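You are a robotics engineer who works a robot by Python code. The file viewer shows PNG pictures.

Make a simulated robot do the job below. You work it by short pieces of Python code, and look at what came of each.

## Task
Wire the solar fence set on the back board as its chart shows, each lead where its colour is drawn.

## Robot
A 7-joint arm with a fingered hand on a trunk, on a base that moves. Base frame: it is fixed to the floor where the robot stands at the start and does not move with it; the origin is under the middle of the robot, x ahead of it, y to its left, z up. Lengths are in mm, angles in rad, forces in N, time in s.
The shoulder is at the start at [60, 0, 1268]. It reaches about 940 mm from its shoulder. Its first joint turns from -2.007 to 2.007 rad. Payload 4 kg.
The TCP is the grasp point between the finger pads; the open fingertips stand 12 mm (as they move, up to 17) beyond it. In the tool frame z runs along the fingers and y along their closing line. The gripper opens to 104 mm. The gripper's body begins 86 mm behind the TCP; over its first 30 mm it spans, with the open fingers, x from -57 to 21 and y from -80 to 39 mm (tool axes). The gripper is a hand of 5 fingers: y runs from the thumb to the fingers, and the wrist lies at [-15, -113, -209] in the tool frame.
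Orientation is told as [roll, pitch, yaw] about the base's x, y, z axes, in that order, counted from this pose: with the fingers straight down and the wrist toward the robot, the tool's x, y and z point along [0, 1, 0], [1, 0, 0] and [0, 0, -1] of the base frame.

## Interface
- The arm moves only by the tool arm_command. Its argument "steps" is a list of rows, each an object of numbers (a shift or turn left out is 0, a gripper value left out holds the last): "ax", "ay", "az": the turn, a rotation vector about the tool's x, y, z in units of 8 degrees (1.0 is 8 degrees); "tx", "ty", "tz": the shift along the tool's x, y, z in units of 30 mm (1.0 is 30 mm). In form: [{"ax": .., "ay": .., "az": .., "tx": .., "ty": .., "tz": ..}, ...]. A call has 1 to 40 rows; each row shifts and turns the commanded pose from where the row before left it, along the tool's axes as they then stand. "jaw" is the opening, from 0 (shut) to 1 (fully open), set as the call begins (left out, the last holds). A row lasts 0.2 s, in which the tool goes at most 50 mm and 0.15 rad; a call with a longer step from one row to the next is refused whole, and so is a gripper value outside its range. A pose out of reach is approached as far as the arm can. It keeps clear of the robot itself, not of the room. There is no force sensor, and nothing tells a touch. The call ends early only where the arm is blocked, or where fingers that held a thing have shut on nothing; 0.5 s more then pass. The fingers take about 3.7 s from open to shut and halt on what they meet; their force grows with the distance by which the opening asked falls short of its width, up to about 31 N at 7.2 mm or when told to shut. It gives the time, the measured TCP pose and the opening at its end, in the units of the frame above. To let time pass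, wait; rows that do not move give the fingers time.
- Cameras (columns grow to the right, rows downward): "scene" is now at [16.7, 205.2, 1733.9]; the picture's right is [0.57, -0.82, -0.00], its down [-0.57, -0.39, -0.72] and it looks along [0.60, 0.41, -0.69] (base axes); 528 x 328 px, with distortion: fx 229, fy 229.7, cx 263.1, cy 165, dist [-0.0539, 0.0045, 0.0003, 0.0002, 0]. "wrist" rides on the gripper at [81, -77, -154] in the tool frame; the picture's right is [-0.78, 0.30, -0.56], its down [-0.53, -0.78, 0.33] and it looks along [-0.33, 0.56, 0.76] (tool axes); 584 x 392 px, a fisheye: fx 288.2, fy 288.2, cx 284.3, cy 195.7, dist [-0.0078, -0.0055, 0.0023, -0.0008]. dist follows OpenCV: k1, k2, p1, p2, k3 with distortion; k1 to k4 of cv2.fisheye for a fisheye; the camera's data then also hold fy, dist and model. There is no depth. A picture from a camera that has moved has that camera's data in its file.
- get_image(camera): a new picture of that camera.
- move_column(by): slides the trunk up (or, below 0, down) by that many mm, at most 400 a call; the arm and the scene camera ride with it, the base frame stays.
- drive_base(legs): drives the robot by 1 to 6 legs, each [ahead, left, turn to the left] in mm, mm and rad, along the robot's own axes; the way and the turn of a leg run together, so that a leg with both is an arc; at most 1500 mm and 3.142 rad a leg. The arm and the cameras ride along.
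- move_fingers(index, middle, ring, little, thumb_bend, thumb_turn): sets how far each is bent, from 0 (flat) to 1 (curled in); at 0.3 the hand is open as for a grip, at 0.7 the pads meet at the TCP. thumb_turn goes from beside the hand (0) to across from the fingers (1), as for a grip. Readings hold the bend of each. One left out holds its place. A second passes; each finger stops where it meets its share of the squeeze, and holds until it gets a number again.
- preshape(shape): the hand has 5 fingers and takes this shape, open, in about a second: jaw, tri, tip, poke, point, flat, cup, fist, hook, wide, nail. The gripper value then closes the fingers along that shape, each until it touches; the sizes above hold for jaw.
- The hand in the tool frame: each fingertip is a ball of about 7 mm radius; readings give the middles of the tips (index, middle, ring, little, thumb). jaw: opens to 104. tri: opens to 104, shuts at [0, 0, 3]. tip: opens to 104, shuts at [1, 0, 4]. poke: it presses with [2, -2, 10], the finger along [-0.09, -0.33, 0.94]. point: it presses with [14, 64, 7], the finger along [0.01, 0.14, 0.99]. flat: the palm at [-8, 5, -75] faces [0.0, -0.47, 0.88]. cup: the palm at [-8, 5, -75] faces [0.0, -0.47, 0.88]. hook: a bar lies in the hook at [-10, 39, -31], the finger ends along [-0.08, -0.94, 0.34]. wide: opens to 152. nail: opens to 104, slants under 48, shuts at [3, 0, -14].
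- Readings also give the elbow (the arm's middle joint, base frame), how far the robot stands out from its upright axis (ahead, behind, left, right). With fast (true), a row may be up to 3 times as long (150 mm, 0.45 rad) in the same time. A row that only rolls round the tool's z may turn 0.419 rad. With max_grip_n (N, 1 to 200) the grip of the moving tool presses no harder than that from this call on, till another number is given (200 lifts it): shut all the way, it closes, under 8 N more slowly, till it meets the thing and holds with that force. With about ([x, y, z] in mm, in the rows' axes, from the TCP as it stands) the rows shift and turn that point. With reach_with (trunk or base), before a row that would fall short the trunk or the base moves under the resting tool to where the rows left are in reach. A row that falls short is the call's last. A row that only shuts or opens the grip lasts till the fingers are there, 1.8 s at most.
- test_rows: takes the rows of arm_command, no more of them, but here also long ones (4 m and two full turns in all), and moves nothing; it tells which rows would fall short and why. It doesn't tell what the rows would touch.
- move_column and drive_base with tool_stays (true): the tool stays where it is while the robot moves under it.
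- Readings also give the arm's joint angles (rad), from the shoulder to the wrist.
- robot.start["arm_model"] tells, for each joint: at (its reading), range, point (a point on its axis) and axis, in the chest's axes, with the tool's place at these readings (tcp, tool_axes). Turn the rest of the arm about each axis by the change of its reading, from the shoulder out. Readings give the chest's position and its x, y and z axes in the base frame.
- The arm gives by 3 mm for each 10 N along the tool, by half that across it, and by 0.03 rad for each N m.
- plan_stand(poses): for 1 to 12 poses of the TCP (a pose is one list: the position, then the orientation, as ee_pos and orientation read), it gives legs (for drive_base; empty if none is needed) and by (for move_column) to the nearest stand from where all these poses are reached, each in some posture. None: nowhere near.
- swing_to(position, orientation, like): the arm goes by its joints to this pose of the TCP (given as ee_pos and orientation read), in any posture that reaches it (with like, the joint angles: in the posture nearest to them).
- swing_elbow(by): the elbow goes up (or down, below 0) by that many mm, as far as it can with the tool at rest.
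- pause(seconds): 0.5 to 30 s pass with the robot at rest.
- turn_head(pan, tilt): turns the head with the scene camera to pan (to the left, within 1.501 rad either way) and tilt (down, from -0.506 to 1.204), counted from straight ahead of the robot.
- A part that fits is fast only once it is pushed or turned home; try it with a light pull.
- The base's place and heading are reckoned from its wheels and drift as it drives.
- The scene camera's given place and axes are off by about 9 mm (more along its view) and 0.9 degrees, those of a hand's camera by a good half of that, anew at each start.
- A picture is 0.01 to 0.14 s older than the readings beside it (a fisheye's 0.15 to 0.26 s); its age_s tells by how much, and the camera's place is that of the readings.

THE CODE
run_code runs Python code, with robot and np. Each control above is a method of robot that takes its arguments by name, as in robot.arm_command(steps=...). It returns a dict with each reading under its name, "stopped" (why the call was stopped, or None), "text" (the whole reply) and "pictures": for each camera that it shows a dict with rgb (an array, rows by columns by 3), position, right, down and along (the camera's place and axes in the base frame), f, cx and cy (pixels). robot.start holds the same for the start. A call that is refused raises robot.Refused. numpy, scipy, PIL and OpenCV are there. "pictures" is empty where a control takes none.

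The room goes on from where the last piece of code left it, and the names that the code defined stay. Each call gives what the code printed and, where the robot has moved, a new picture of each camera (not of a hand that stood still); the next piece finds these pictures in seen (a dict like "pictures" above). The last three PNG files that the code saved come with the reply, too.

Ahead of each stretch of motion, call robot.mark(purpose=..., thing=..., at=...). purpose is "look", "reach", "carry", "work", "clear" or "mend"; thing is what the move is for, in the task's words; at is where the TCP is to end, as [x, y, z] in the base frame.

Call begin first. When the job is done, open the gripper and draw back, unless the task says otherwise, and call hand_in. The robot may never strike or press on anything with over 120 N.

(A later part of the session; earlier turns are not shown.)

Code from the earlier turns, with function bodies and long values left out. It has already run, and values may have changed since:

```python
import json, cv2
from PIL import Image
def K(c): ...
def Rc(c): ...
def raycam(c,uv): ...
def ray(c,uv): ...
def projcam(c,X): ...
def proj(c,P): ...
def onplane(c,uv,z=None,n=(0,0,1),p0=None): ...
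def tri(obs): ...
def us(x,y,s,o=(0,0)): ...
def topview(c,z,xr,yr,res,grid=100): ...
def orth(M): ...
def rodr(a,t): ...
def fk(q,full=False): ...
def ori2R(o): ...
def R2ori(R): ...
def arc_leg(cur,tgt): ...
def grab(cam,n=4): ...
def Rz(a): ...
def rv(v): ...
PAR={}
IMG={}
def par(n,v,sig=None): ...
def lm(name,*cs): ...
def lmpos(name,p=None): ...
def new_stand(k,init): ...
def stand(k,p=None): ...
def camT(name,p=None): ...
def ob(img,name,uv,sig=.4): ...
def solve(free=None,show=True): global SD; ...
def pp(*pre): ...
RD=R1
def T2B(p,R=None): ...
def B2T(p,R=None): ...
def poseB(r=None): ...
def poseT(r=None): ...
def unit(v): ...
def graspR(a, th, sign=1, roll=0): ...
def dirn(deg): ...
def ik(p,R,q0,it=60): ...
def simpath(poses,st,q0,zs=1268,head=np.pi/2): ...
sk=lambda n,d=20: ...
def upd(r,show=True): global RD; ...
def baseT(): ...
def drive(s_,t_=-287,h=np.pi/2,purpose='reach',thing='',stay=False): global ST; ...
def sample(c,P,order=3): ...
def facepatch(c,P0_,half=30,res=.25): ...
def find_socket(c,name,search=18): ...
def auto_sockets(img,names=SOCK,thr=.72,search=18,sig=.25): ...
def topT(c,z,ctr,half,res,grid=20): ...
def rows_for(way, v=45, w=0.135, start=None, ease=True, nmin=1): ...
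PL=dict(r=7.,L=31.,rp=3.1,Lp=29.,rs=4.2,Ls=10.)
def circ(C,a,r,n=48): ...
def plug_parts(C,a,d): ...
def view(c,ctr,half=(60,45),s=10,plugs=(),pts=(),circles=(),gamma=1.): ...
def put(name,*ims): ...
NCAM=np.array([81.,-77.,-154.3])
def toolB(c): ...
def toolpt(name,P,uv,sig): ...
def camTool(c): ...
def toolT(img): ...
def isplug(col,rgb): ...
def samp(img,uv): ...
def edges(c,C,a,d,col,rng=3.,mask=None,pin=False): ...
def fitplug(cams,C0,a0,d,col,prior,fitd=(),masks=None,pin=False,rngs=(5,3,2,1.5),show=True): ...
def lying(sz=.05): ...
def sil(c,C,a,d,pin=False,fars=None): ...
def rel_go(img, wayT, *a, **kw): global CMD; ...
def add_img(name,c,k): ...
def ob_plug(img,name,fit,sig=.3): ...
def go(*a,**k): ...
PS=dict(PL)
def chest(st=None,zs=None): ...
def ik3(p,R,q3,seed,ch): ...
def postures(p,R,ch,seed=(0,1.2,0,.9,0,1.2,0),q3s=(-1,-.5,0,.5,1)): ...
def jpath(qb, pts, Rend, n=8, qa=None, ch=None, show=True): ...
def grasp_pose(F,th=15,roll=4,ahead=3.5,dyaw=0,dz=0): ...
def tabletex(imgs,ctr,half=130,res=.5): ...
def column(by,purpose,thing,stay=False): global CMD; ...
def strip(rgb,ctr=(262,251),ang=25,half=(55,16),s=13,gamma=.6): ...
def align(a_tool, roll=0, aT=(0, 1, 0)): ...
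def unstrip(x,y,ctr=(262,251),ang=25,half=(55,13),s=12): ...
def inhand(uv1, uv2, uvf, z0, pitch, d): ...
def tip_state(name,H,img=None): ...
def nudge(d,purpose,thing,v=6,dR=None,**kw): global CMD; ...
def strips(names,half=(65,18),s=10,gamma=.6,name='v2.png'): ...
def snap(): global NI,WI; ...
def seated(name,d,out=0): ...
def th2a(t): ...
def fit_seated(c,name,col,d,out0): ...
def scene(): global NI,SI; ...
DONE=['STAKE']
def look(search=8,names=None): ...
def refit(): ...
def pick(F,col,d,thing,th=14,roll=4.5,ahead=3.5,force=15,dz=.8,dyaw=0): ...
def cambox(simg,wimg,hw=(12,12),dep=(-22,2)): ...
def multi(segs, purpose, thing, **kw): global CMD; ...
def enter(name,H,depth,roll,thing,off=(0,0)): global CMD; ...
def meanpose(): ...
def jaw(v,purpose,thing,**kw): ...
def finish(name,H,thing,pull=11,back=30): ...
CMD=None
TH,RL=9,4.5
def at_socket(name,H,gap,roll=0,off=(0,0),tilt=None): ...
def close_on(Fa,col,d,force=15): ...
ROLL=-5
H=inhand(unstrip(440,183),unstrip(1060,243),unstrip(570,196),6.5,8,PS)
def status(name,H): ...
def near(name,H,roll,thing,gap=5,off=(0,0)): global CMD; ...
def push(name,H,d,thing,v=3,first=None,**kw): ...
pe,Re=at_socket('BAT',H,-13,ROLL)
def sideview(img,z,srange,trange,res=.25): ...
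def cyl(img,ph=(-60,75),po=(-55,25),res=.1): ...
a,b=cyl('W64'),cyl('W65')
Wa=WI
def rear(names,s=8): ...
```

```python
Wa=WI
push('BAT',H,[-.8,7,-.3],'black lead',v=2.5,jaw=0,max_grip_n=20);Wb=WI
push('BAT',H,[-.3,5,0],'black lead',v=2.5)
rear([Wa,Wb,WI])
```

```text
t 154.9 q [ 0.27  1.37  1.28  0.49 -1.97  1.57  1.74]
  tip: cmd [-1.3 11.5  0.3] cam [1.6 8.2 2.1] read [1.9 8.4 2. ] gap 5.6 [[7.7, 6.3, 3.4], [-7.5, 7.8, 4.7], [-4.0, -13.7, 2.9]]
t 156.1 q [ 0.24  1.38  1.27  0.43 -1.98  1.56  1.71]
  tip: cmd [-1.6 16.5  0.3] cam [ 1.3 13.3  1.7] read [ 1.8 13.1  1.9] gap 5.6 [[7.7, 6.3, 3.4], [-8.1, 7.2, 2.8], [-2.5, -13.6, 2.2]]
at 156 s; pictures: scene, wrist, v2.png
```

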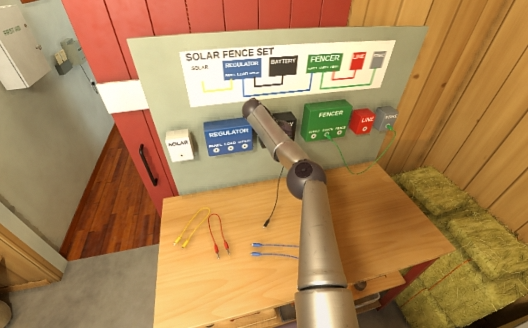

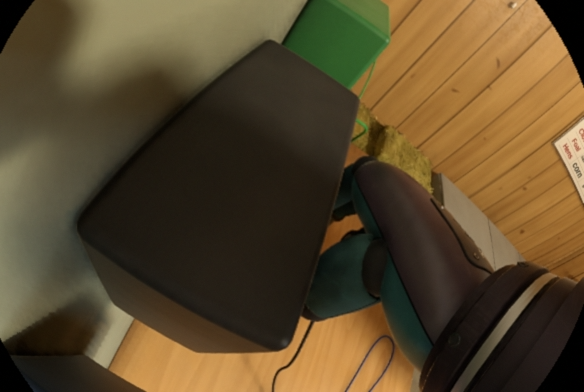

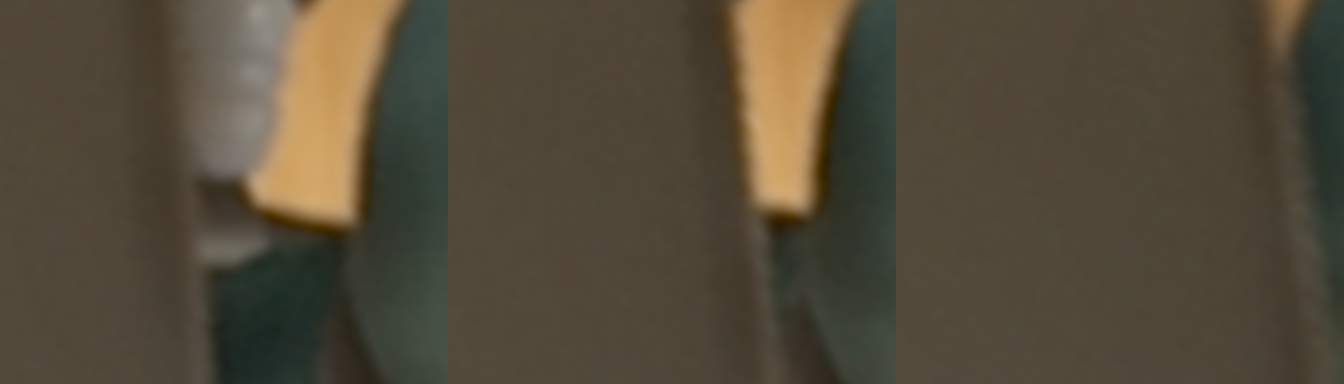

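```python
m,cm=push('BAT',H,[0,2.5,0],'black lead',v=2.5)
m2,cm2=push('BAT',H,[1,-(cm[1]-m[1])-5.5,0],'black lead',v=4)
rear([WI])
```

```text
t 156.9 q [ 0.22  1.38  1.27  0.4  -1.97  1.55  1.7 ]
  tip: cmd [-1.6 19.   0.3] cam [-0.1 15.   2.5] read [-0.1 14.1  2.4] gap 5.8 [[7.7, 6.3, 3.4], [-9.7, 5.5, 1.9], [-1.9, -15.2, 3.6]]
t 158.2 q [ 0.28  1.36  1.27  0.51 -1.96  1.56  1.75]
  tip: cmd [-0.6  9.   0.3] cam [-1.2  9.6  4. ] read [-0.5 10.8  2.4] gap 5.9 [[8.4, 7.8, 3.7], [-9.2, 6.7, 4.1], [3.3, -13.3, 3.8]]
at 158 s; pictures: scene, wrist, v2.png
```

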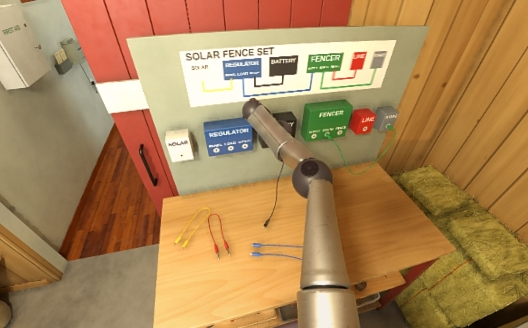

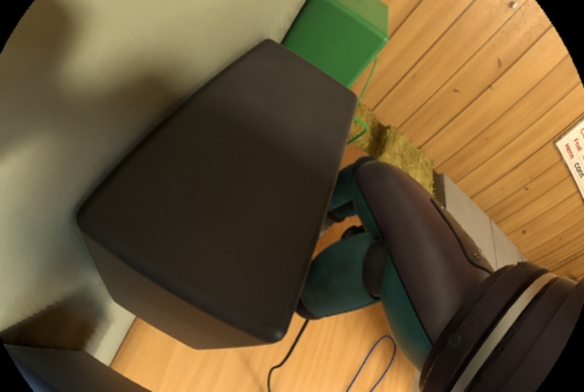

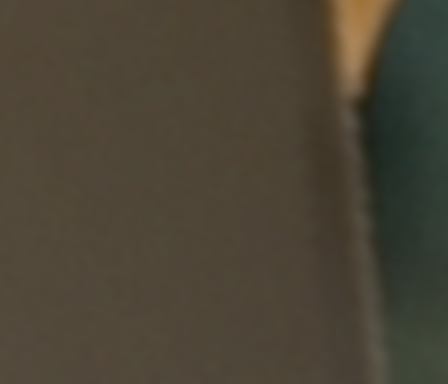

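```python
def letgo(name,thing,back=50):
    jaw(.23,'clear',thing)
    p,R=B2T(*CMD);multi([([(p+[0,-back*.4,10],R),(p+[0,-back,14],R)],16,.05)],'clear',thing)
    c=snap();put('v.png',view(c,proj(c,lmpos(name)-[0,12,0]),(45,30),9,gamma=.65))
letgo('BAT','black lead',52)
DONE.append('BAT');cS=scene()
```

```text
jaw 23.7 [[8.8, 18.3, 4.3], [-9.2, 19.4, 3.8], [-0.2, -19.4, 2.6]] None
t 160.7 q [ 0.49  1.27  1.32  0.92 -1.94  1.66  1.93]
S72 ['SOLAR 0.94 (0.4,0.4)', 'PANEL 0.94 (0.4,0.7)', 'LOAD 0.95 (0.2,0.1)', 'RBAT 0.91 (0.1,-0.0)', 'FENCE 0.91 (-0.1,0.5)', 'LINE 0.91 (-0.1,0.5)']
at 161 s; pictures: scene, wrist, v.png
```

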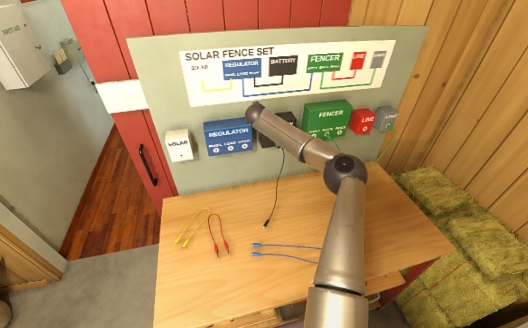

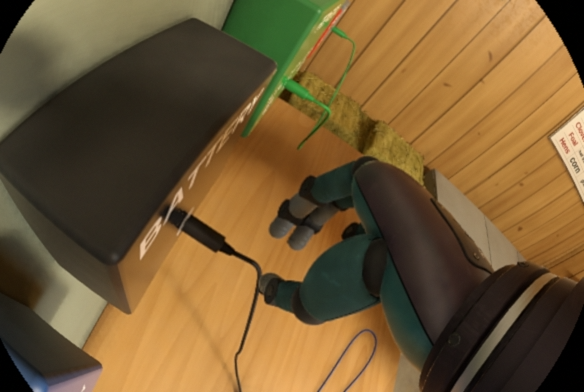

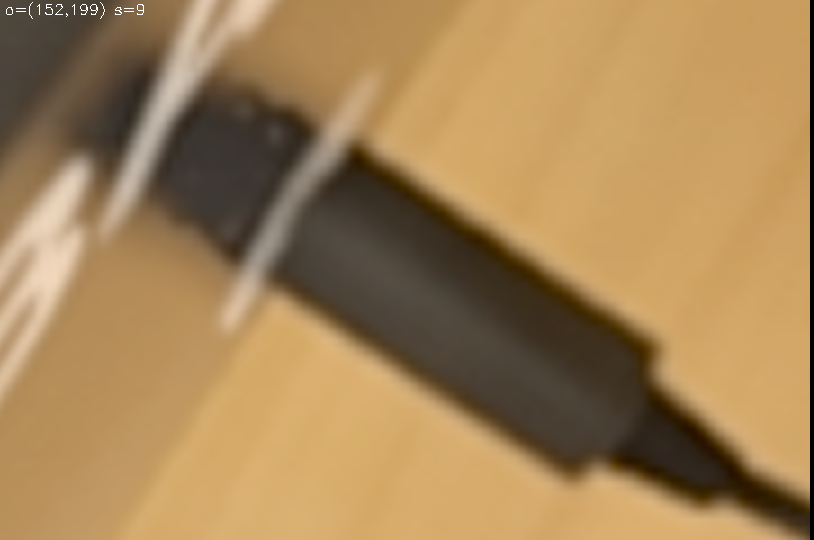

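```python
put('t1.png',topT(cS,PAR['Ztab']+7,(480,370),(110,110),.4,50),view(cS,(272,200),(22,35),8))
```

```text
at 161 s; pictures: t1.png
```

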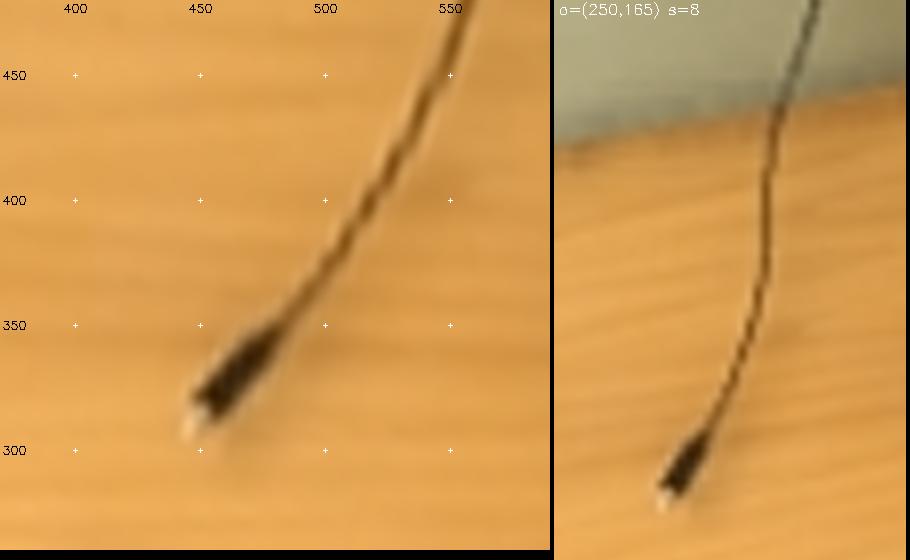

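```python
def uv_at(pose,P): p,R=pose;return proj(camT('TC'),R.T@(np.array(P)-p))
F=(np.array([463,327,PAR['Ztab']+7]),dirn(229),PS)
mid=(np.array([455,345,1030]),graspR(dirn(135),9,1,0));print(uv_at(mid,F[0]))
pg,Rg=grasp_pose(F,TH,RL);pre=pg+[0,0,45]
p,R=B2T(*CMD);w0=(np.array([530,395,1165]),graspR(dirn(105),10,1,-3))
go([w0,mid,(pre,Rg),(pg,Rg)],'','',test=True)
go([w0,mid],'reach','black lead')
c=look();WM=WI
F=fitplug([c],F[0],F[1],PS,'black',lying())
put('v.png',view(c,proj(c,F[0]),(45,35),8,[F],gamma=.7))
```

```text
[235.305 300.042]
21 every row is in reach
fingertips at the last pose, as now bent (base frame): [[916.0, 299.0, 869.0], [929.0, 311.0, 867.0], [968.0, 306.0, 921.0], [978.0, 312.0, 925.0], [949.0, 276.0, 866.0]]
t 162.7 stopped None T [ 457.3  346.7 1028.8] gap 23.7 q [ 0.8   1.4   1.3   1.74 -2.13  1.28  1.93] bend [0.6, 0.61, 0.95, 0.96, 0.61, 1.0]
  !! ["joints allow a turn about the tool's z of: [1.745, -1.047]"]
  rows 7 err [ 2.3  1.7 -1.2] [ 0.08 -0.41  0.11] tips [8.8, 18.3, 4.3] [-0.2, -19.4, 2.6]
W73 ['SUPPLY 0.97 (-5.8,-2.4)']
fit [464.69 327.62 866.95] [-0.732 -0.681 -0.   ] yaw -137.1 {} n [28] rms px 0.18 prior [-0. -0.]
at 163 s; pictures: scene, wrist, v.png
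```

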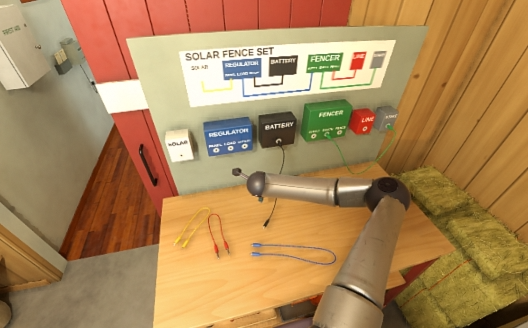

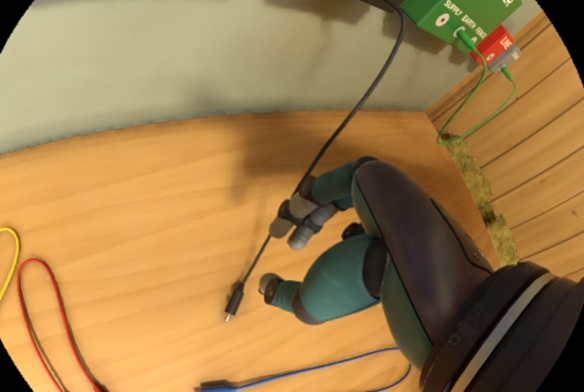

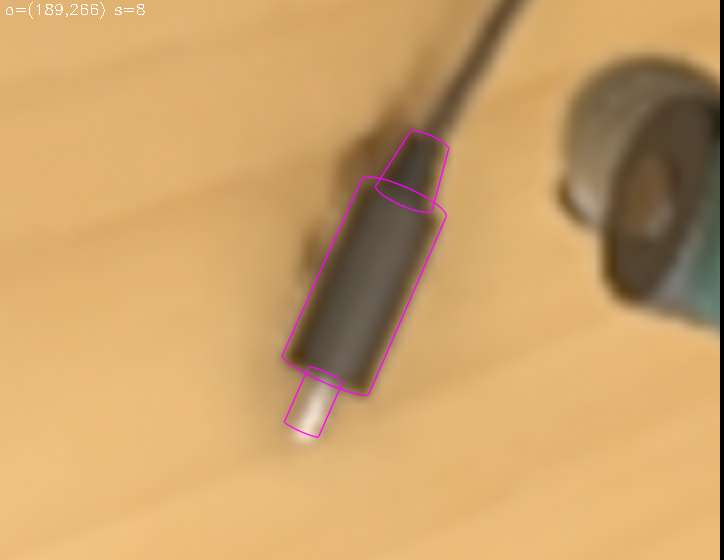

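```python
PS.update(Lp=9.5)
pg,Rg=grasp_pose(F,TH,RL);pre=pg+[0,0,45]
rel_go(WI,[(pre,Rg)],'reach','black lead')
c=look(names=[])
F1=fitplug([c],F[0],F[1],PS,'black',lying())
def resting(d):
    def f(C,a):
        cs=np.hypot(a[0],a[1]);low=min(C[2]-abs(a[2])*d['L']/2-7*cs,C[2]+a[2]*(d['L']/2+d['Lp'])-d['rp']*cs)
        return np.array([(low-PAR['Ztab'])/.7])
    return f
F2=fitplug([c,camT(WM)],F[0],F[1],PS,'black',resting(PS))
put('v.png',view(c,(255,260),(55,40),8,[F2],gamma=.6))
```

```text
t 165.7 stopped None T [466.9 329.3 916.6] gap 23.7 q [ 1.04  1.76  1.32  1.39 -1.13  0.71 -0.64] bend [0.6, 0.61, 0.95, 0.96, 0.61, 1.0]
  !! ["joints allow a turn about the tool's z of: [0.349, -2.094]"]
  rows 13 err [-0.4 -0.7  0. ] [-0.11  0.67 -0.22] tips [8.8, 18.3, 4.3] [-0.2, -19.4, 2.6]
W74 []
fit [462.49 327.62 866.94] [-0.661 -0.75  -0.001] yaw -131.4 {} n [29] rms px 0.30 prior [-0.1 -0.1]
fit [462.54 326.29 868.99] [-0.698 -0.7   -0.151] yaw -134.9 {} n [23, 25] rms px 0.29 prior [-0.2]
at 166 s; pictures: scene, wrist, v.png
```

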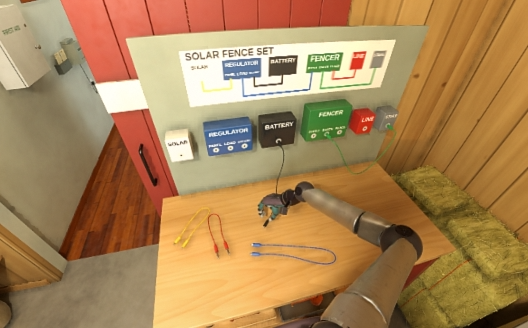

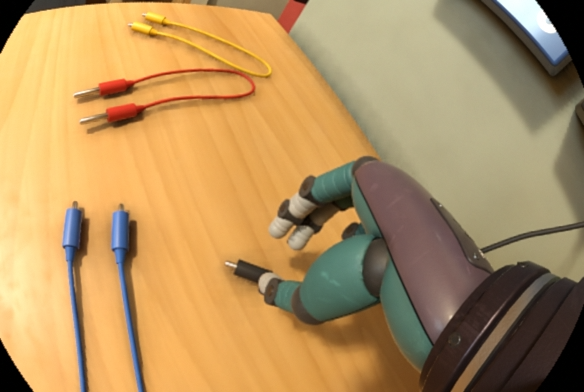

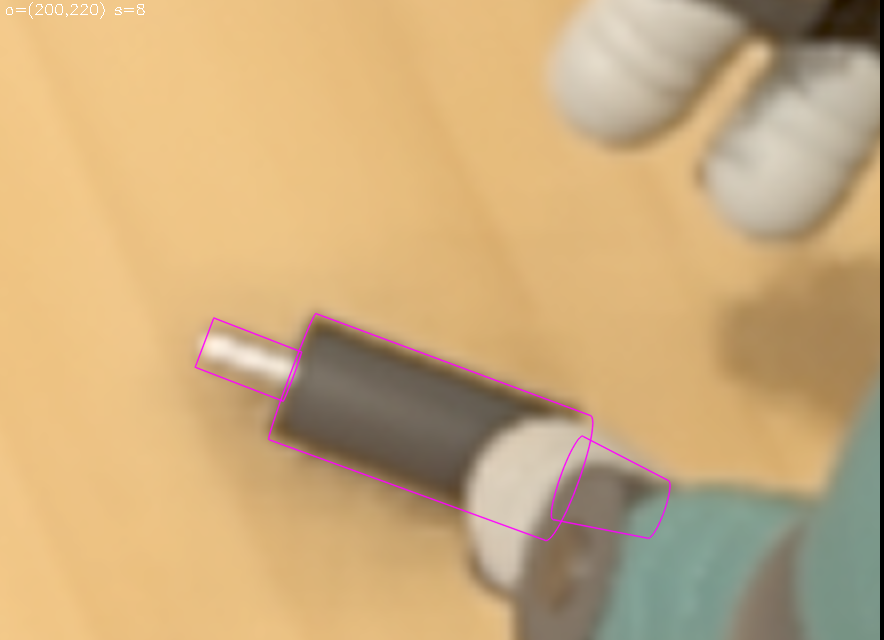

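```python
def pick(F,col,d,thing,th=9,roll=4.5,ahead=3.4,force=15,dz=0.,dyaw=0):
    pg,Rg=grasp_pose(F,th,roll,ahead,dyaw,dz)
    rel_go(WI,[(pg+[0,0,18],Rg),(pg,Rg)],'reach',thing,v=16)
    c=snap();p,R=toolT(WI)
    Fa=fitplug([c],F[0],F[1],d,col,lambda C,a:np.array([(C[2]-F[0][2])/.05,(a[2]-F[1][2])/.005]));Ct=R.T@(Fa[0]-p);print(' open:',p.round(1),Ct,R.T@Fa[1])
    al=Ct@(R.T@Fa[1])
    if abs(Ct[1])>3.5 or not 1.6<al<4.9:
        put('v.png',view(c,(265,245),(50,40),7,[Fa],gamma=.7));raise RuntimeError('off: along %.1f'%al)
    return close_on(Fa,col,d,force)
def strips3(names): Image.fromarray(np.vstack([strip(IMG[n][0]['rgb'],half=(55,16),s=12)[36:] for n in names])).save('v2.png')
Wa,Wb=pick(F2,'black',PS,'black lead',3,3,2.7,dz=1.2)
pc_,Rc_=B2T(*CMD)
go([(pc_+[0,0,14],Rc_),(pc_+[0,3,55],Rz(-.15)@Rc_)],'carry','black lead',v=14)
snap();Wc=WI
strips3([Wa,Wb,WI])
```

```text
t 167.0 stopped None T [466.1 329.2 872.5] gap 23.8 q [ 1.    1.78  1.24  1.38 -1.26  0.61 -0.64] bend [0.6, 0.61, 0.95, 0.96, 0.61, 1.0]
  !! ["joints allow a turn about the tool's z of: [0.175, -2.269]"]
  rows 4 err [1.7 1.  0.2] [-0.32 -0.11  0.38] tips [8.8, 18.3, 4.3] [-0.2, -19.4, 2.6]
fit [464.12 327.12 868.98] [-0.687 -0.71  -0.152] yaw -134.1 {} n [35] rms px 0.42 prior [-0.1 -0.3]
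 open: [465.7 328.2 872.9] [1.689 0.218 4.054] [ 0.979 -0.016  0.203]
 gap 8.2 [[9.1, 10.9, 4.8], [-9.5, 10.6, 3.1]] [-1.2, -12.8, 2.5]
 shut: [465.6 328.2 872.5] [466.  329.2 872.1]
t 170.2 stopped None T [465.8 333.1 926. ] gap 7.6 q [ 1.02  1.62  1.19  1.51 -1.36  0.52 -0.28] bend [0.67, 0.68, 1.0, 1.0, 0.66, 1.0]
  !! ["joints allow a turn about the tool's z of: [0.0, -2.443]"]
  rows 5 err [ 1.3  1.8 -1.3] [-0.26 -0.07  0.04] tips [8.2, 10.0, 3.9] [-1.2, -12.8, 2.5]
at 170 s; pictures: scene, wrist, v2.png
```

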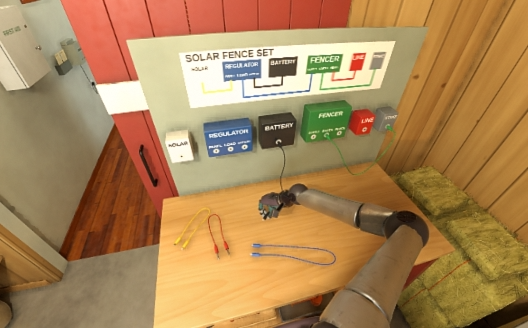

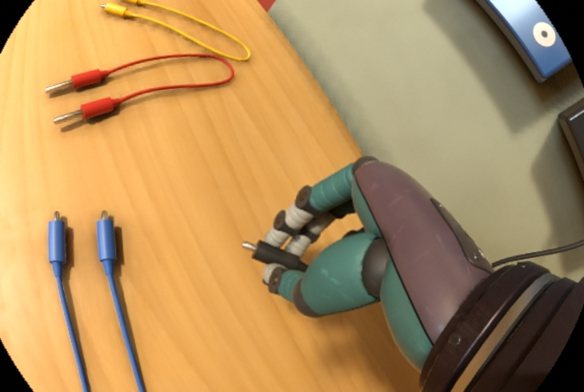

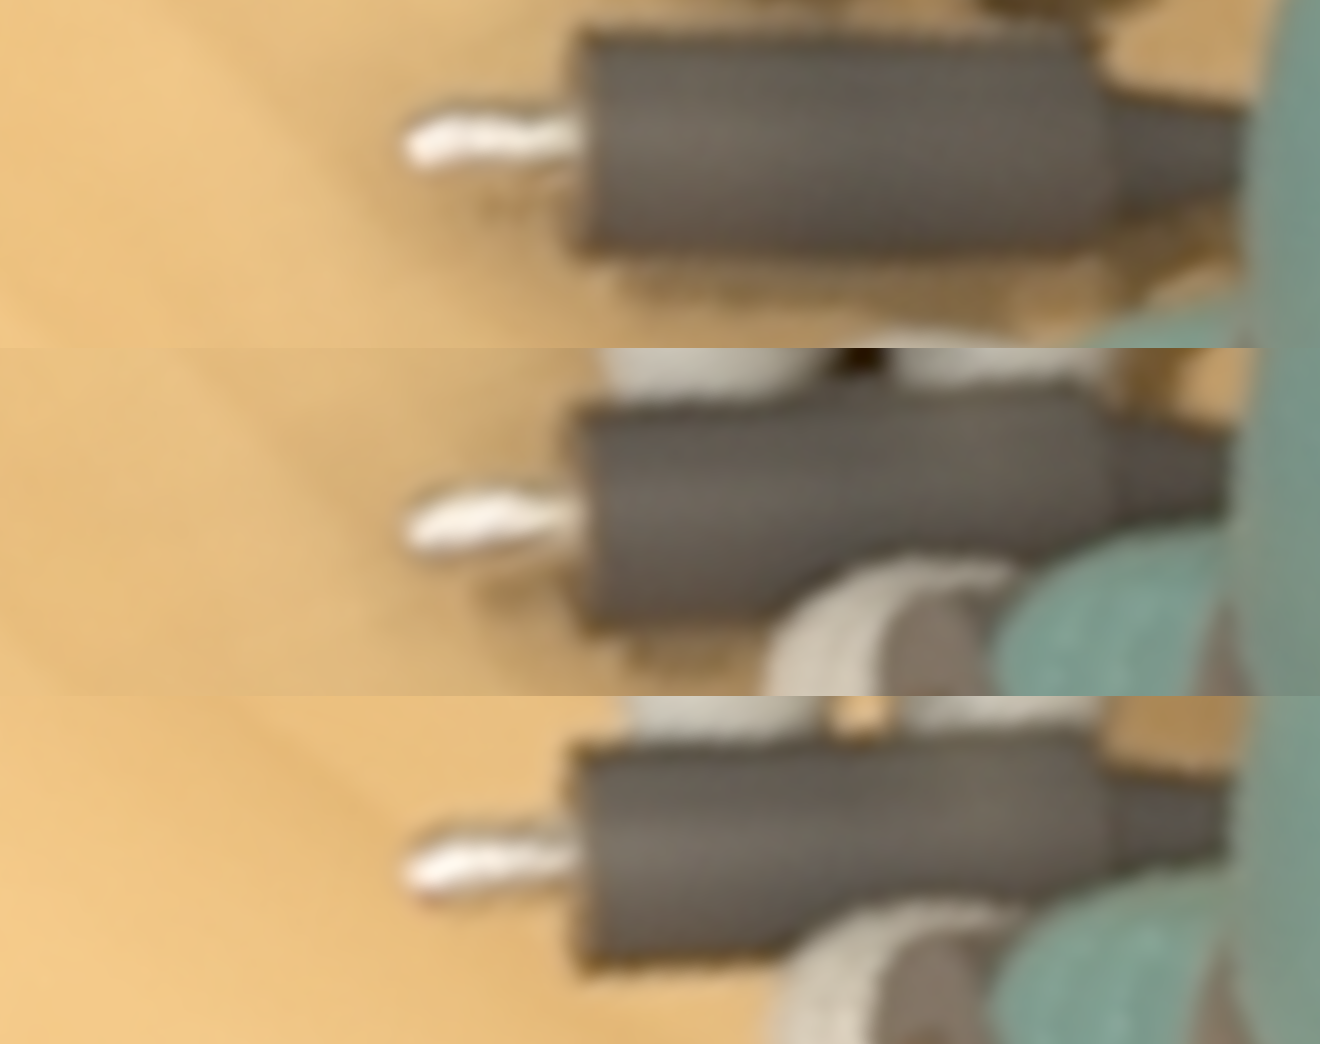

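```python
H=inhand(unstrip(590,163),unstrip(1050,148),unstrip(578,163),3.6,11.7,PS)
ROLL=6
print(ik3(*at_socket('RBAT',H,-19,ROLL),1.2,(.3,1.3,1.2,.5,-1.9,1.6,1.8),chest()))
carry=[(np.array([445,345,1050]),graspR(dirn(160),10,1,8)),at_socket('RBAT',H,70,ROLL)]
go(carry+[at_socket('RBAT',H,-19,ROLL)],'','',test=True)
go(carry,'carry','black lead',v=28,w=.125)
c=look();tip_state('RBAT',H);WS=WI
strips3([Wc,WI])
```

```text
in hand [ 2.85 -0.43  4.19] [ 0.978 -0.045  0.203] tip [26.82 -1.54  9.15]
(array([-0.02 ,  1.381,  1.2  ,  0.264, -1.748,  1.624,  1.926]), np.float64(4.965731092760371e-10))
20 every row is in reach
fingertips at the last pose, as now bent (base frame): [[918.0, 494.0, 1158.0], [916.0, 477.0, 1155.0], [903.0, 448.0, 1220.0], [900.0, 435.0, 1221.0], [894.0, 490.0, 1160.0]]
t 174.7 stopped None T [ 416.6  432.2 1161.1] gap 6.5 q [ 0.27  1.09  0.99  1.04 -1.42  1.55  2.32] bend [0.67, 0.67, 1.0, 1.0, 0.67, 1.0]
  !! ["joints allow a turn about the tool's z of: [0.873, -1.745]"]
  rows 20 err [-2.1  1.3 -1.2] [ 0.   -0.64  0.26] tips [8.8, 10.3, 4.8] [-1.2, -12.8, 2.5]
W78 ['PANEL 0.90 (2.0,1.5)', 'LOAD 0.89 (1.8,0.4)']
tip-socket [ -3.24 -69.45  -0.44] axis [-0.005  0.999  0.035]
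at 175 s; pictures: scene, wrist, v2.png
```

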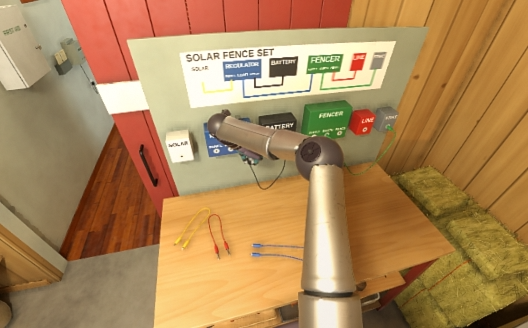

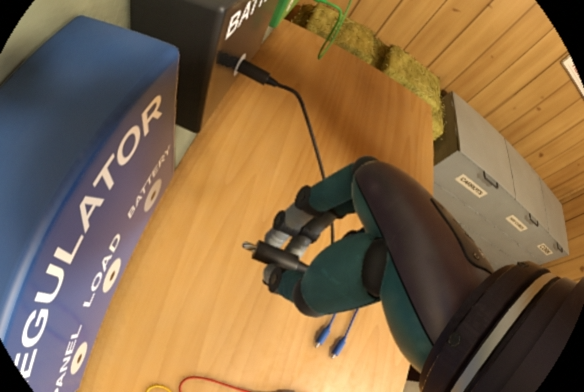

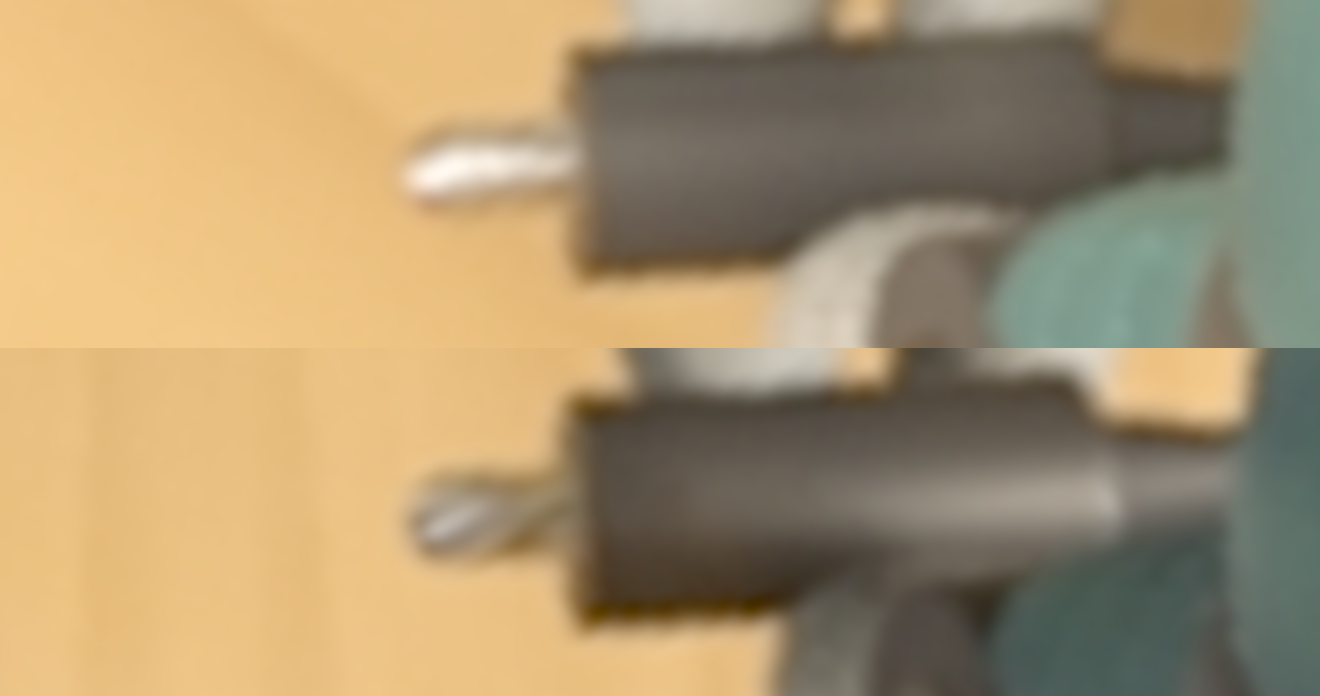

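```python
auto_sockets(WI,['RBAT'],thr=.6,search=5);refit();tip_state('RBAT',H)
def cylpair(a,b,name,H,ph=(-25,80)):
    ims=[]
    for n in(a,b):
        im=(255*(np.clip(cyl(n,ph,(-45,22)),0,255)/255)**.6).astype(np.uint8);c=camT(n);p,R=toolT(n)
        for P,col,y0 in((lmpos(name),(0,255,255),0),(p+R@(H[0]+H[1]*(15+H[2]['Lp'])),(255,0,255),25)):
            d=P-c['position'];x=(np.degrees(np.arctan2(d[0],-d[2]))-ph[0])*10;cv2.line(im,(int(round(x)),y0),(int(round(x)),y0+25),col,1);print(n,'x %.1f'%x,end='; ')
        print('cam',c['position'].round(1));ims.append(im)
    Image.fromarray(np.vstack(ims)).save('v.png')
m,cm=near('RBAT',H,ROLL,'black lead',off=(-.7,0))
cylpair(WS,WI,'RBAT',H)
```

```text
W78 ['RBAT 0.78 (0.1,-1.1)']
tip-socket [ -3.08 -69.36  -0.12] axis [-0.007  0.999  0.035]
t 176.5 q [ 0.09  1.24  0.92  0.59 -1.43  1.57  2.09]
  tip: cmd [-0.7 -5.   0. ] cam [-0.4 -3.6 -0.2] read [ 0.2 -3.9 -0.4] gap 6.4 [[8.8, 10.3, 4.8], [-8.5, 11.3, 3.8], [-1.2, -12.8, 2.5]]
W78 x 425.9; W78 x 417.0; cam [ 359.7  478.5 1344. ]
W79 x 407.1; W79 x 405.8; cam [ 366.   545.2 1344.9]
at 177 s; pictures: scene, wrist, v.png
```

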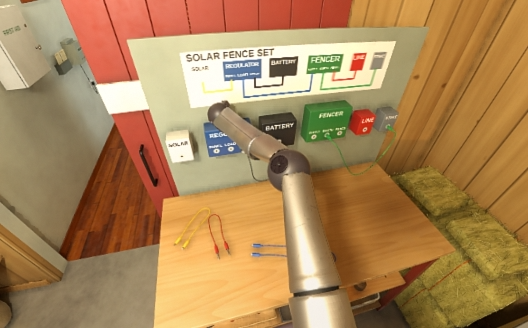

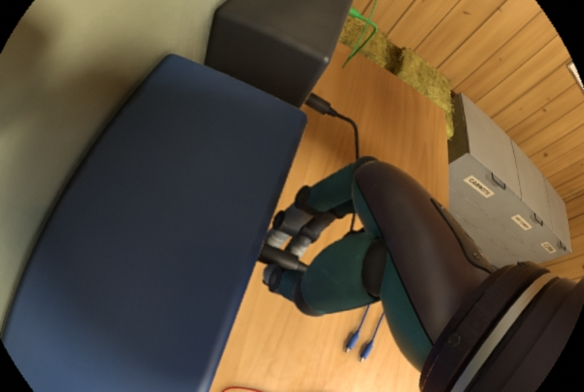

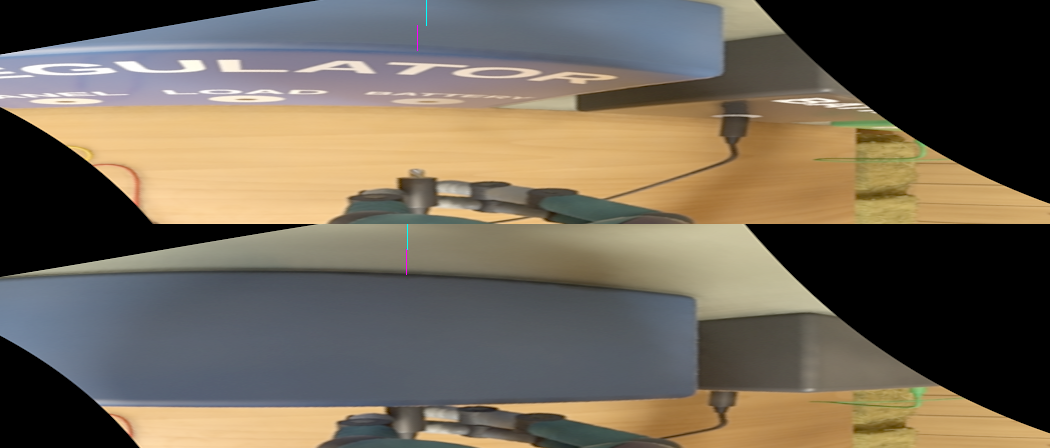

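```python
Wa=WI
m,cm=push('RBAT',H,[0,8.5,0],'black lead');Wb=WI
if m[1]>2.8:
    m,cm=push('RBAT',H,[-.9,12,-.2],'black lead',v=2.5,jaw=0,max_grip_n=20)
rear([Wa,Wb,WI])
```

```text
t 177.5 q [ 0.06  1.27  0.92  0.5  -1.43  1.58  2.04]
  tip: cmd [-0.7  3.5  0. ] cam [0.1 3.4 0.8] read [0.2 2.3 0.1] gap 6.9 [[8.8, 10.3, 4.8], [-8.5, 11.3, 3.8], [-1.2, -12.8, 2.5]]
t 179.1 q [-0.01  1.32  0.9   0.33 -1.44  1.59  1.96]
  tip: cmd [-1.6 15.5 -0.2] cam [-0.1 12.5 -0.7] read [ 0.1 12.1 -0.8] gap 7.0 [[7.4, 10.0, 4.1], [-8.4, 10.8, 5.0], [-2.8, -11.7, 2.6]]
at 179 s; pictures: scene, wrist, v2.png
```

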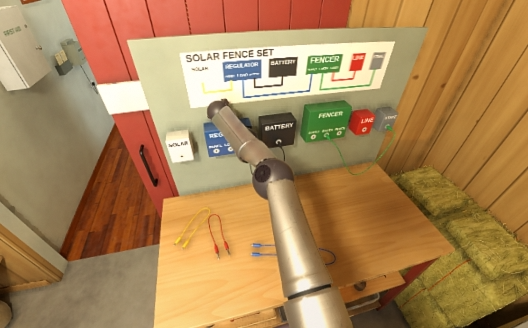

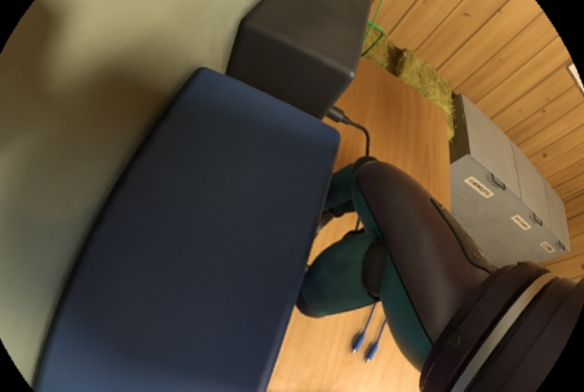

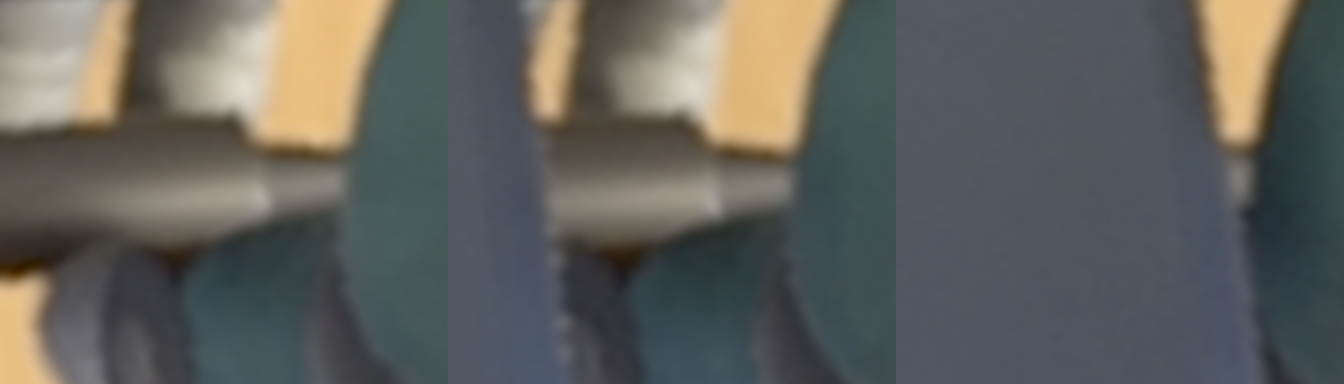

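```python
m,cm=push('RBAT',H,[0,3,0],'black lead',v=2.5)
m2,cm2=push('RBAT',H,[1,-(cm[1]-m[1])-5.5,0],'black lead',v=4)
letgo('RBAT','black lead',52)
```

```text
t 179.8 q [-0.03  1.34  0.9   0.28 -1.44  1.6   1.94]
  tip: cmd [-1.6 18.5 -0.2] cam [ 0.8 12.6 -0.3] read [ 0.4 12.7 -0.4] gap 6.4 [[8.3, 10.3, 4.1], [-8.4, 10.8, 5.0], [-3.4, -11.9, 2.1]]
t 180.8 q [ 0.04  1.28  0.9   0.44 -1.43  1.57  2.02]
  tip: cmd [-0.6  7.1 -0.2] cam [-0.2 10.6  0.5] read [ 1.2 10.2  0.3] gap 6.3 [[10.1, 10.3, 4.2], [-6.6, 10.7, 3.9], [-1.2, -12.1, 2.9]]
 jaw 25.2 [[9.2, 19.7, 3.8], [-8.4, 18.2, 3.8], [0.7, -20.1, 3.5]] None
t 184.0 q [ 0.22  1.12  0.98  0.88 -1.42  1.57  2.23]
at 184 s; pictures: scene, wrist, v.png
```

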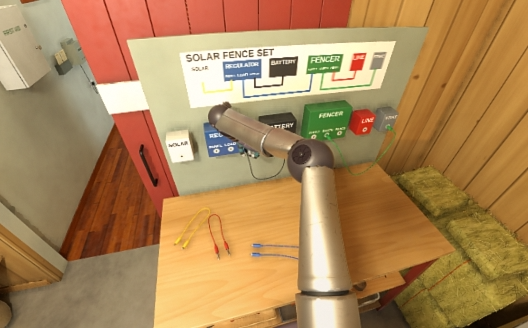

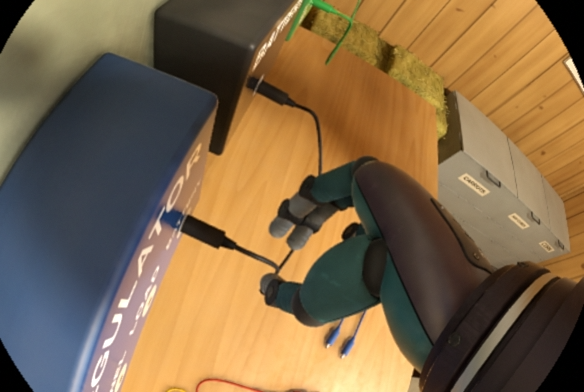

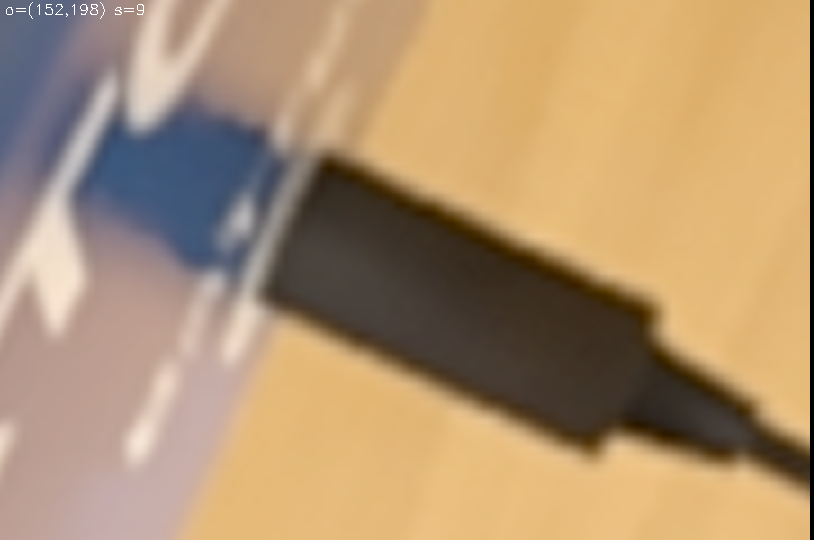

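```python
DONE.append('RBAT')
F=(lmpos('r2'),dirn(277),PL);TH,RL=8,4
pg,Rg=grasp_pose(F,TH,RL);pre=pg+[0,0,45]
p,R=B2T(*CMD);w0=(p+[-8,-40,8],Rz(.1)@R)
way=[w0,(np.array([340,340,1090]),graspR(dirn(180),8,1,12)),(pre,Rg)]
carry=[(pg+[0,5,50],Rg),(np.array([340,320,1030]),graspR(dirn(200),8,1,10)),(np.array([460,350,1150]),graspR(dirn(110),8,1,0))]
go(way+[(pg,Rg)]+carry,'','',test=True,v=90,w=.27)
go(way,'reach','red lead')
c=snap()
F=fitplug([c],F[0],F[1],PL,'red',lying())
put('v.png',view(c,(250,260),(60,40),8,[F],gamma=.7))
```

```text
26 every row is in reach
fingertips at the last pose, as now bent (base frame): [[948.0, 326.0, 1147.0], [952.0, 310.0, 1144.0], [933.0, 279.0, 1201.0], [935.0, 267.0, 1206.0], [912.0, 308.0, 1146.0]]
t 190.2 stopped None T [273.8 269.1 916.6] gap 25.2 q [ 0.6   1.87  1.49  1.24 -1.11  1.19 -1.18] bend [0.6, 0.61, 0.95, 0.96, 0.6, 1.0]
  !! ["joints allow a turn about the tool's z of: [0.873, -1.92]"]
  rows 26 err [-0.1  2.2  0.2] [-0.16  0.16 -0.1 ] tips [9.2, 19.7, 3.8] [0.7, -20.1, 3.5]
fit [274.19 262.46 866.95] [ 0.132 -0.991 -0.   ] yaw -82.4 {} n [34] rms px 0.42 prior [ 0.1 -0. ]
at 190 s; pictures: scene, wrist, v.png
```

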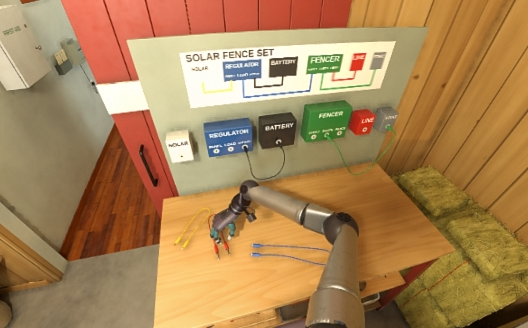

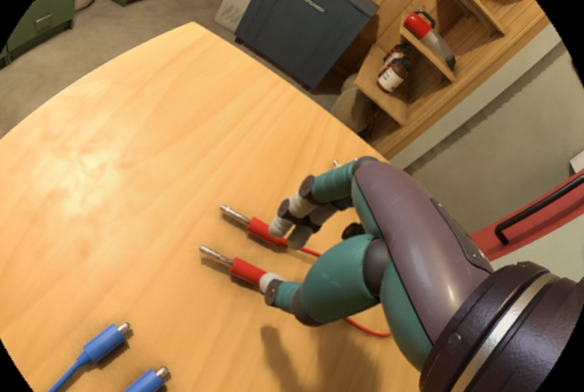

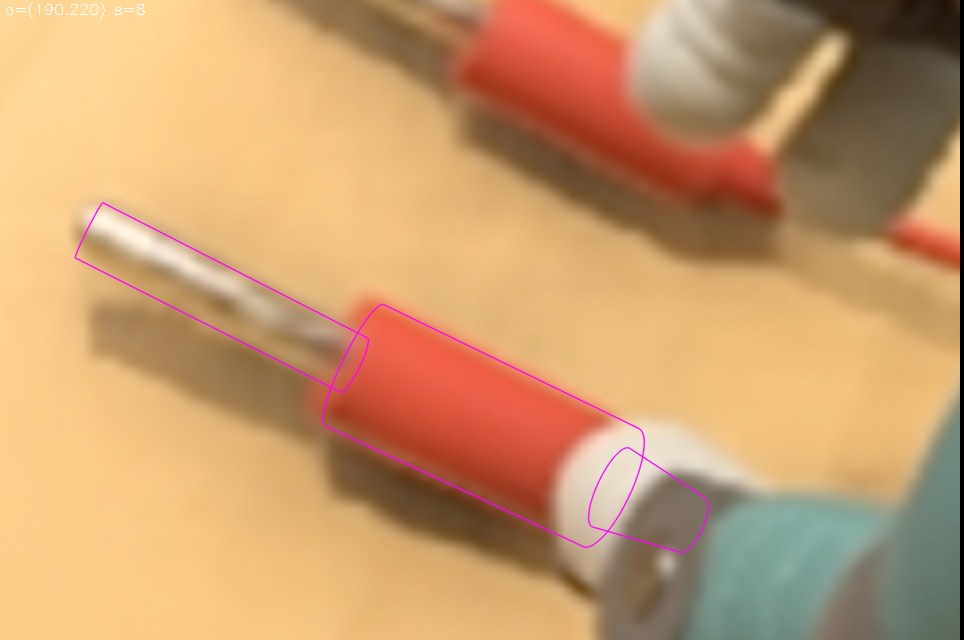

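```python
Wa,Wb=pick((F[0]+F[1]*.9,F[1]),'red',PL,'red lead',8,4,2.9,dz=.1)
pc_,Rc_=B2T(*CMD)
go([(pc_+[0,0,14],Rc_),(pc_+[3,5,55],Rz(-.15)@Rc_)],'carry','red lead',v=14)
snap();Wc=WI
strips3([Wa,Wb,WI])
```

```text
t 191.5 stopped None T [273.6 266.7 872.6] gap 25.2 q [ 0.58  1.94  1.47  1.17 -1.13  1.16 -1.26] bend [0.6, 0.61, 0.95, 0.96, 0.6, 1.0]
  !! ["joints allow a turn about the tool's z of: [0.873, -1.745]"]
  rows 4 err [-0.3  2.3  1.1] [-0.17  0.28 -0.36] tips [9.2, 19.7, 3.8] [0.7, -20.1, 3.5]
fit [273.56 261.97 866.96] [ 0.14 -0.99 -0.  ] yaw -81.9 {} n [37] rms px 0.54 prior [ 0.2 -0. ]
 open: [272.9 266.2 874.5] [ 3.155 -0.712  8.045] [ 0.99  -0.012  0.139]
 gap 6.3 [[8.6, 7.5, 4.1], [-8.3, 9.4, 4.1]] [1.1, -14.2, 3.6]
 shut: [274.1 266.1 873.6] [273.4 266.9 873.2]
t 194.8 stopped None T [277. 271. 925.] gap 5.9 q [ 0.66  1.86  1.48  1.32 -1.13  1.09 -1.04] bend [0.69, 0.69, 1.0, 1.0, 0.65, 1.0]
  !! ["joints allow a turn about the tool's z of: [0.698, -2.094]"]
  rows 5 err [ 0.   1.6 -1.5] [-0.13  0.3  -0.08] tips [8.6, 7.5, 4.1] [1.1, -14.2, 3.6]
at 195 s; pictures: scene, wrist, v2.png
```

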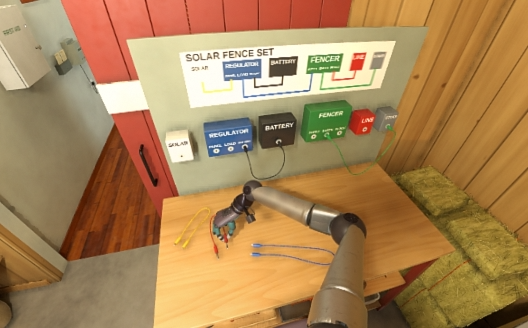

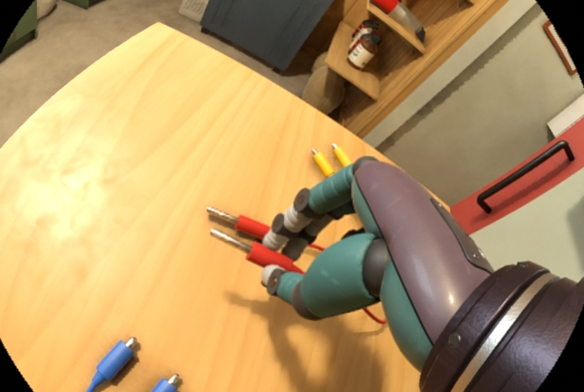

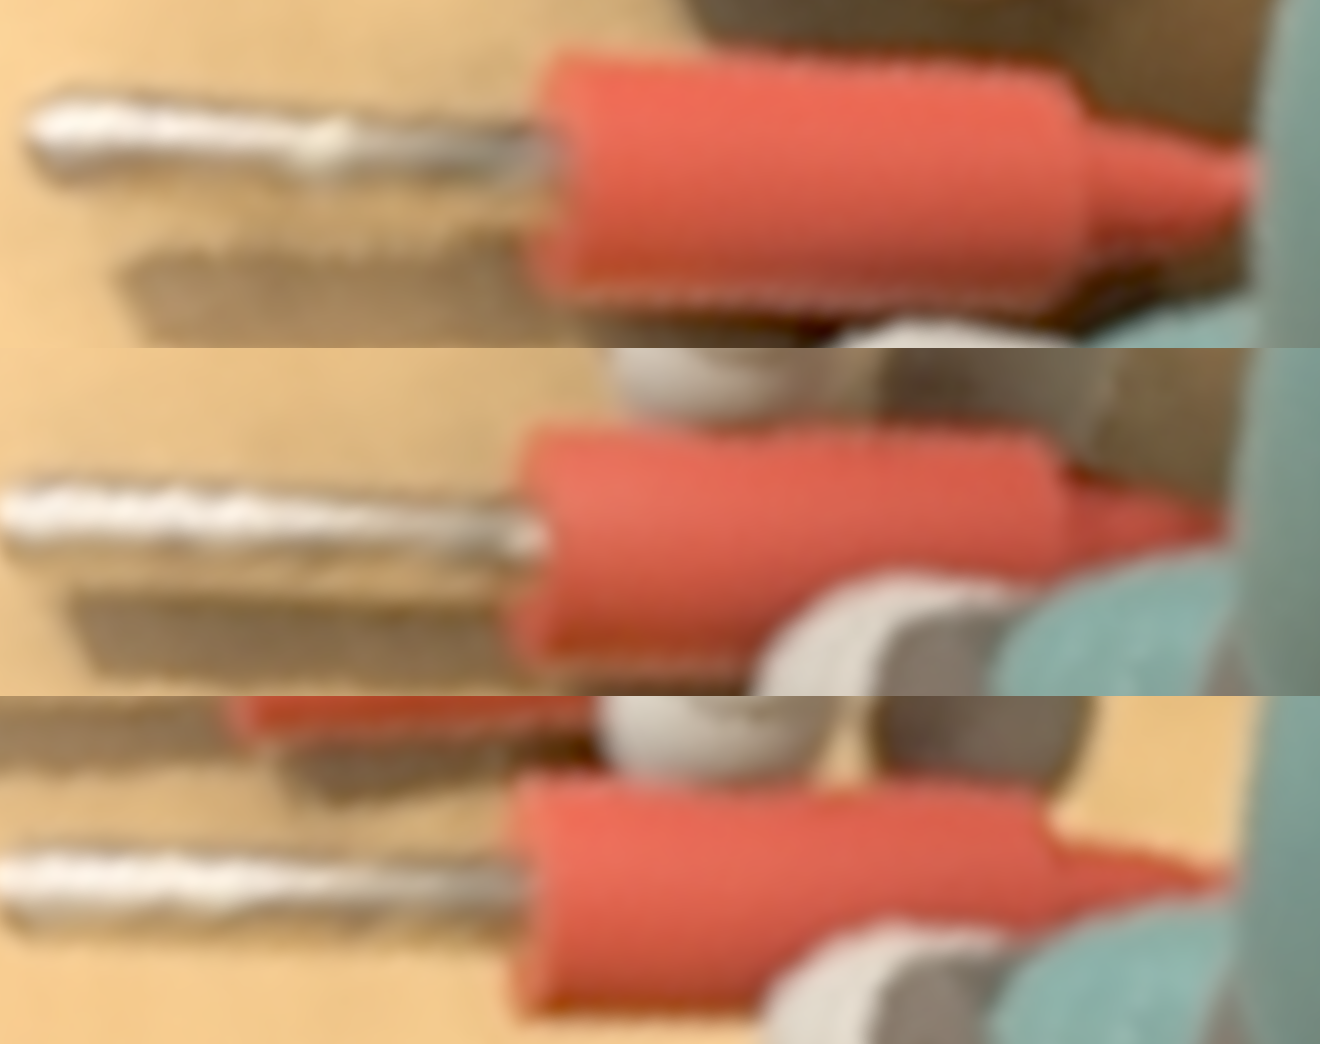

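```python
go([(np.array([340,325,1030]),graspR(dirn(200),8,1,10)),(np.array([465,355,1150]),graspR(dirn(110),8,1,0))],'carry','red lead',v=28,w=.125)
snap();Wd=WI
strips3([Wc,WI])
```

```text
t 200.1 stopped None T [ 465.7  357.2 1148.1] gap 6.5 q [ 0.6   0.97  1.12  1.54 -1.58  1.38  2.13] bend [0.69, 0.69, 1.0, 1.0, 0.65, 1.0]
  !! ["joints allow a turn about the tool's z of: [1.571, -4.363]"]
  rows 24 err [ 0.7  2.2 -1.9] [0.16 0.3  0.21] tips [8.4, 7.8, 3.4] [0.6, -14.2, 3.3]
at 200 s; pictures: scene, wrist, v2.png
```

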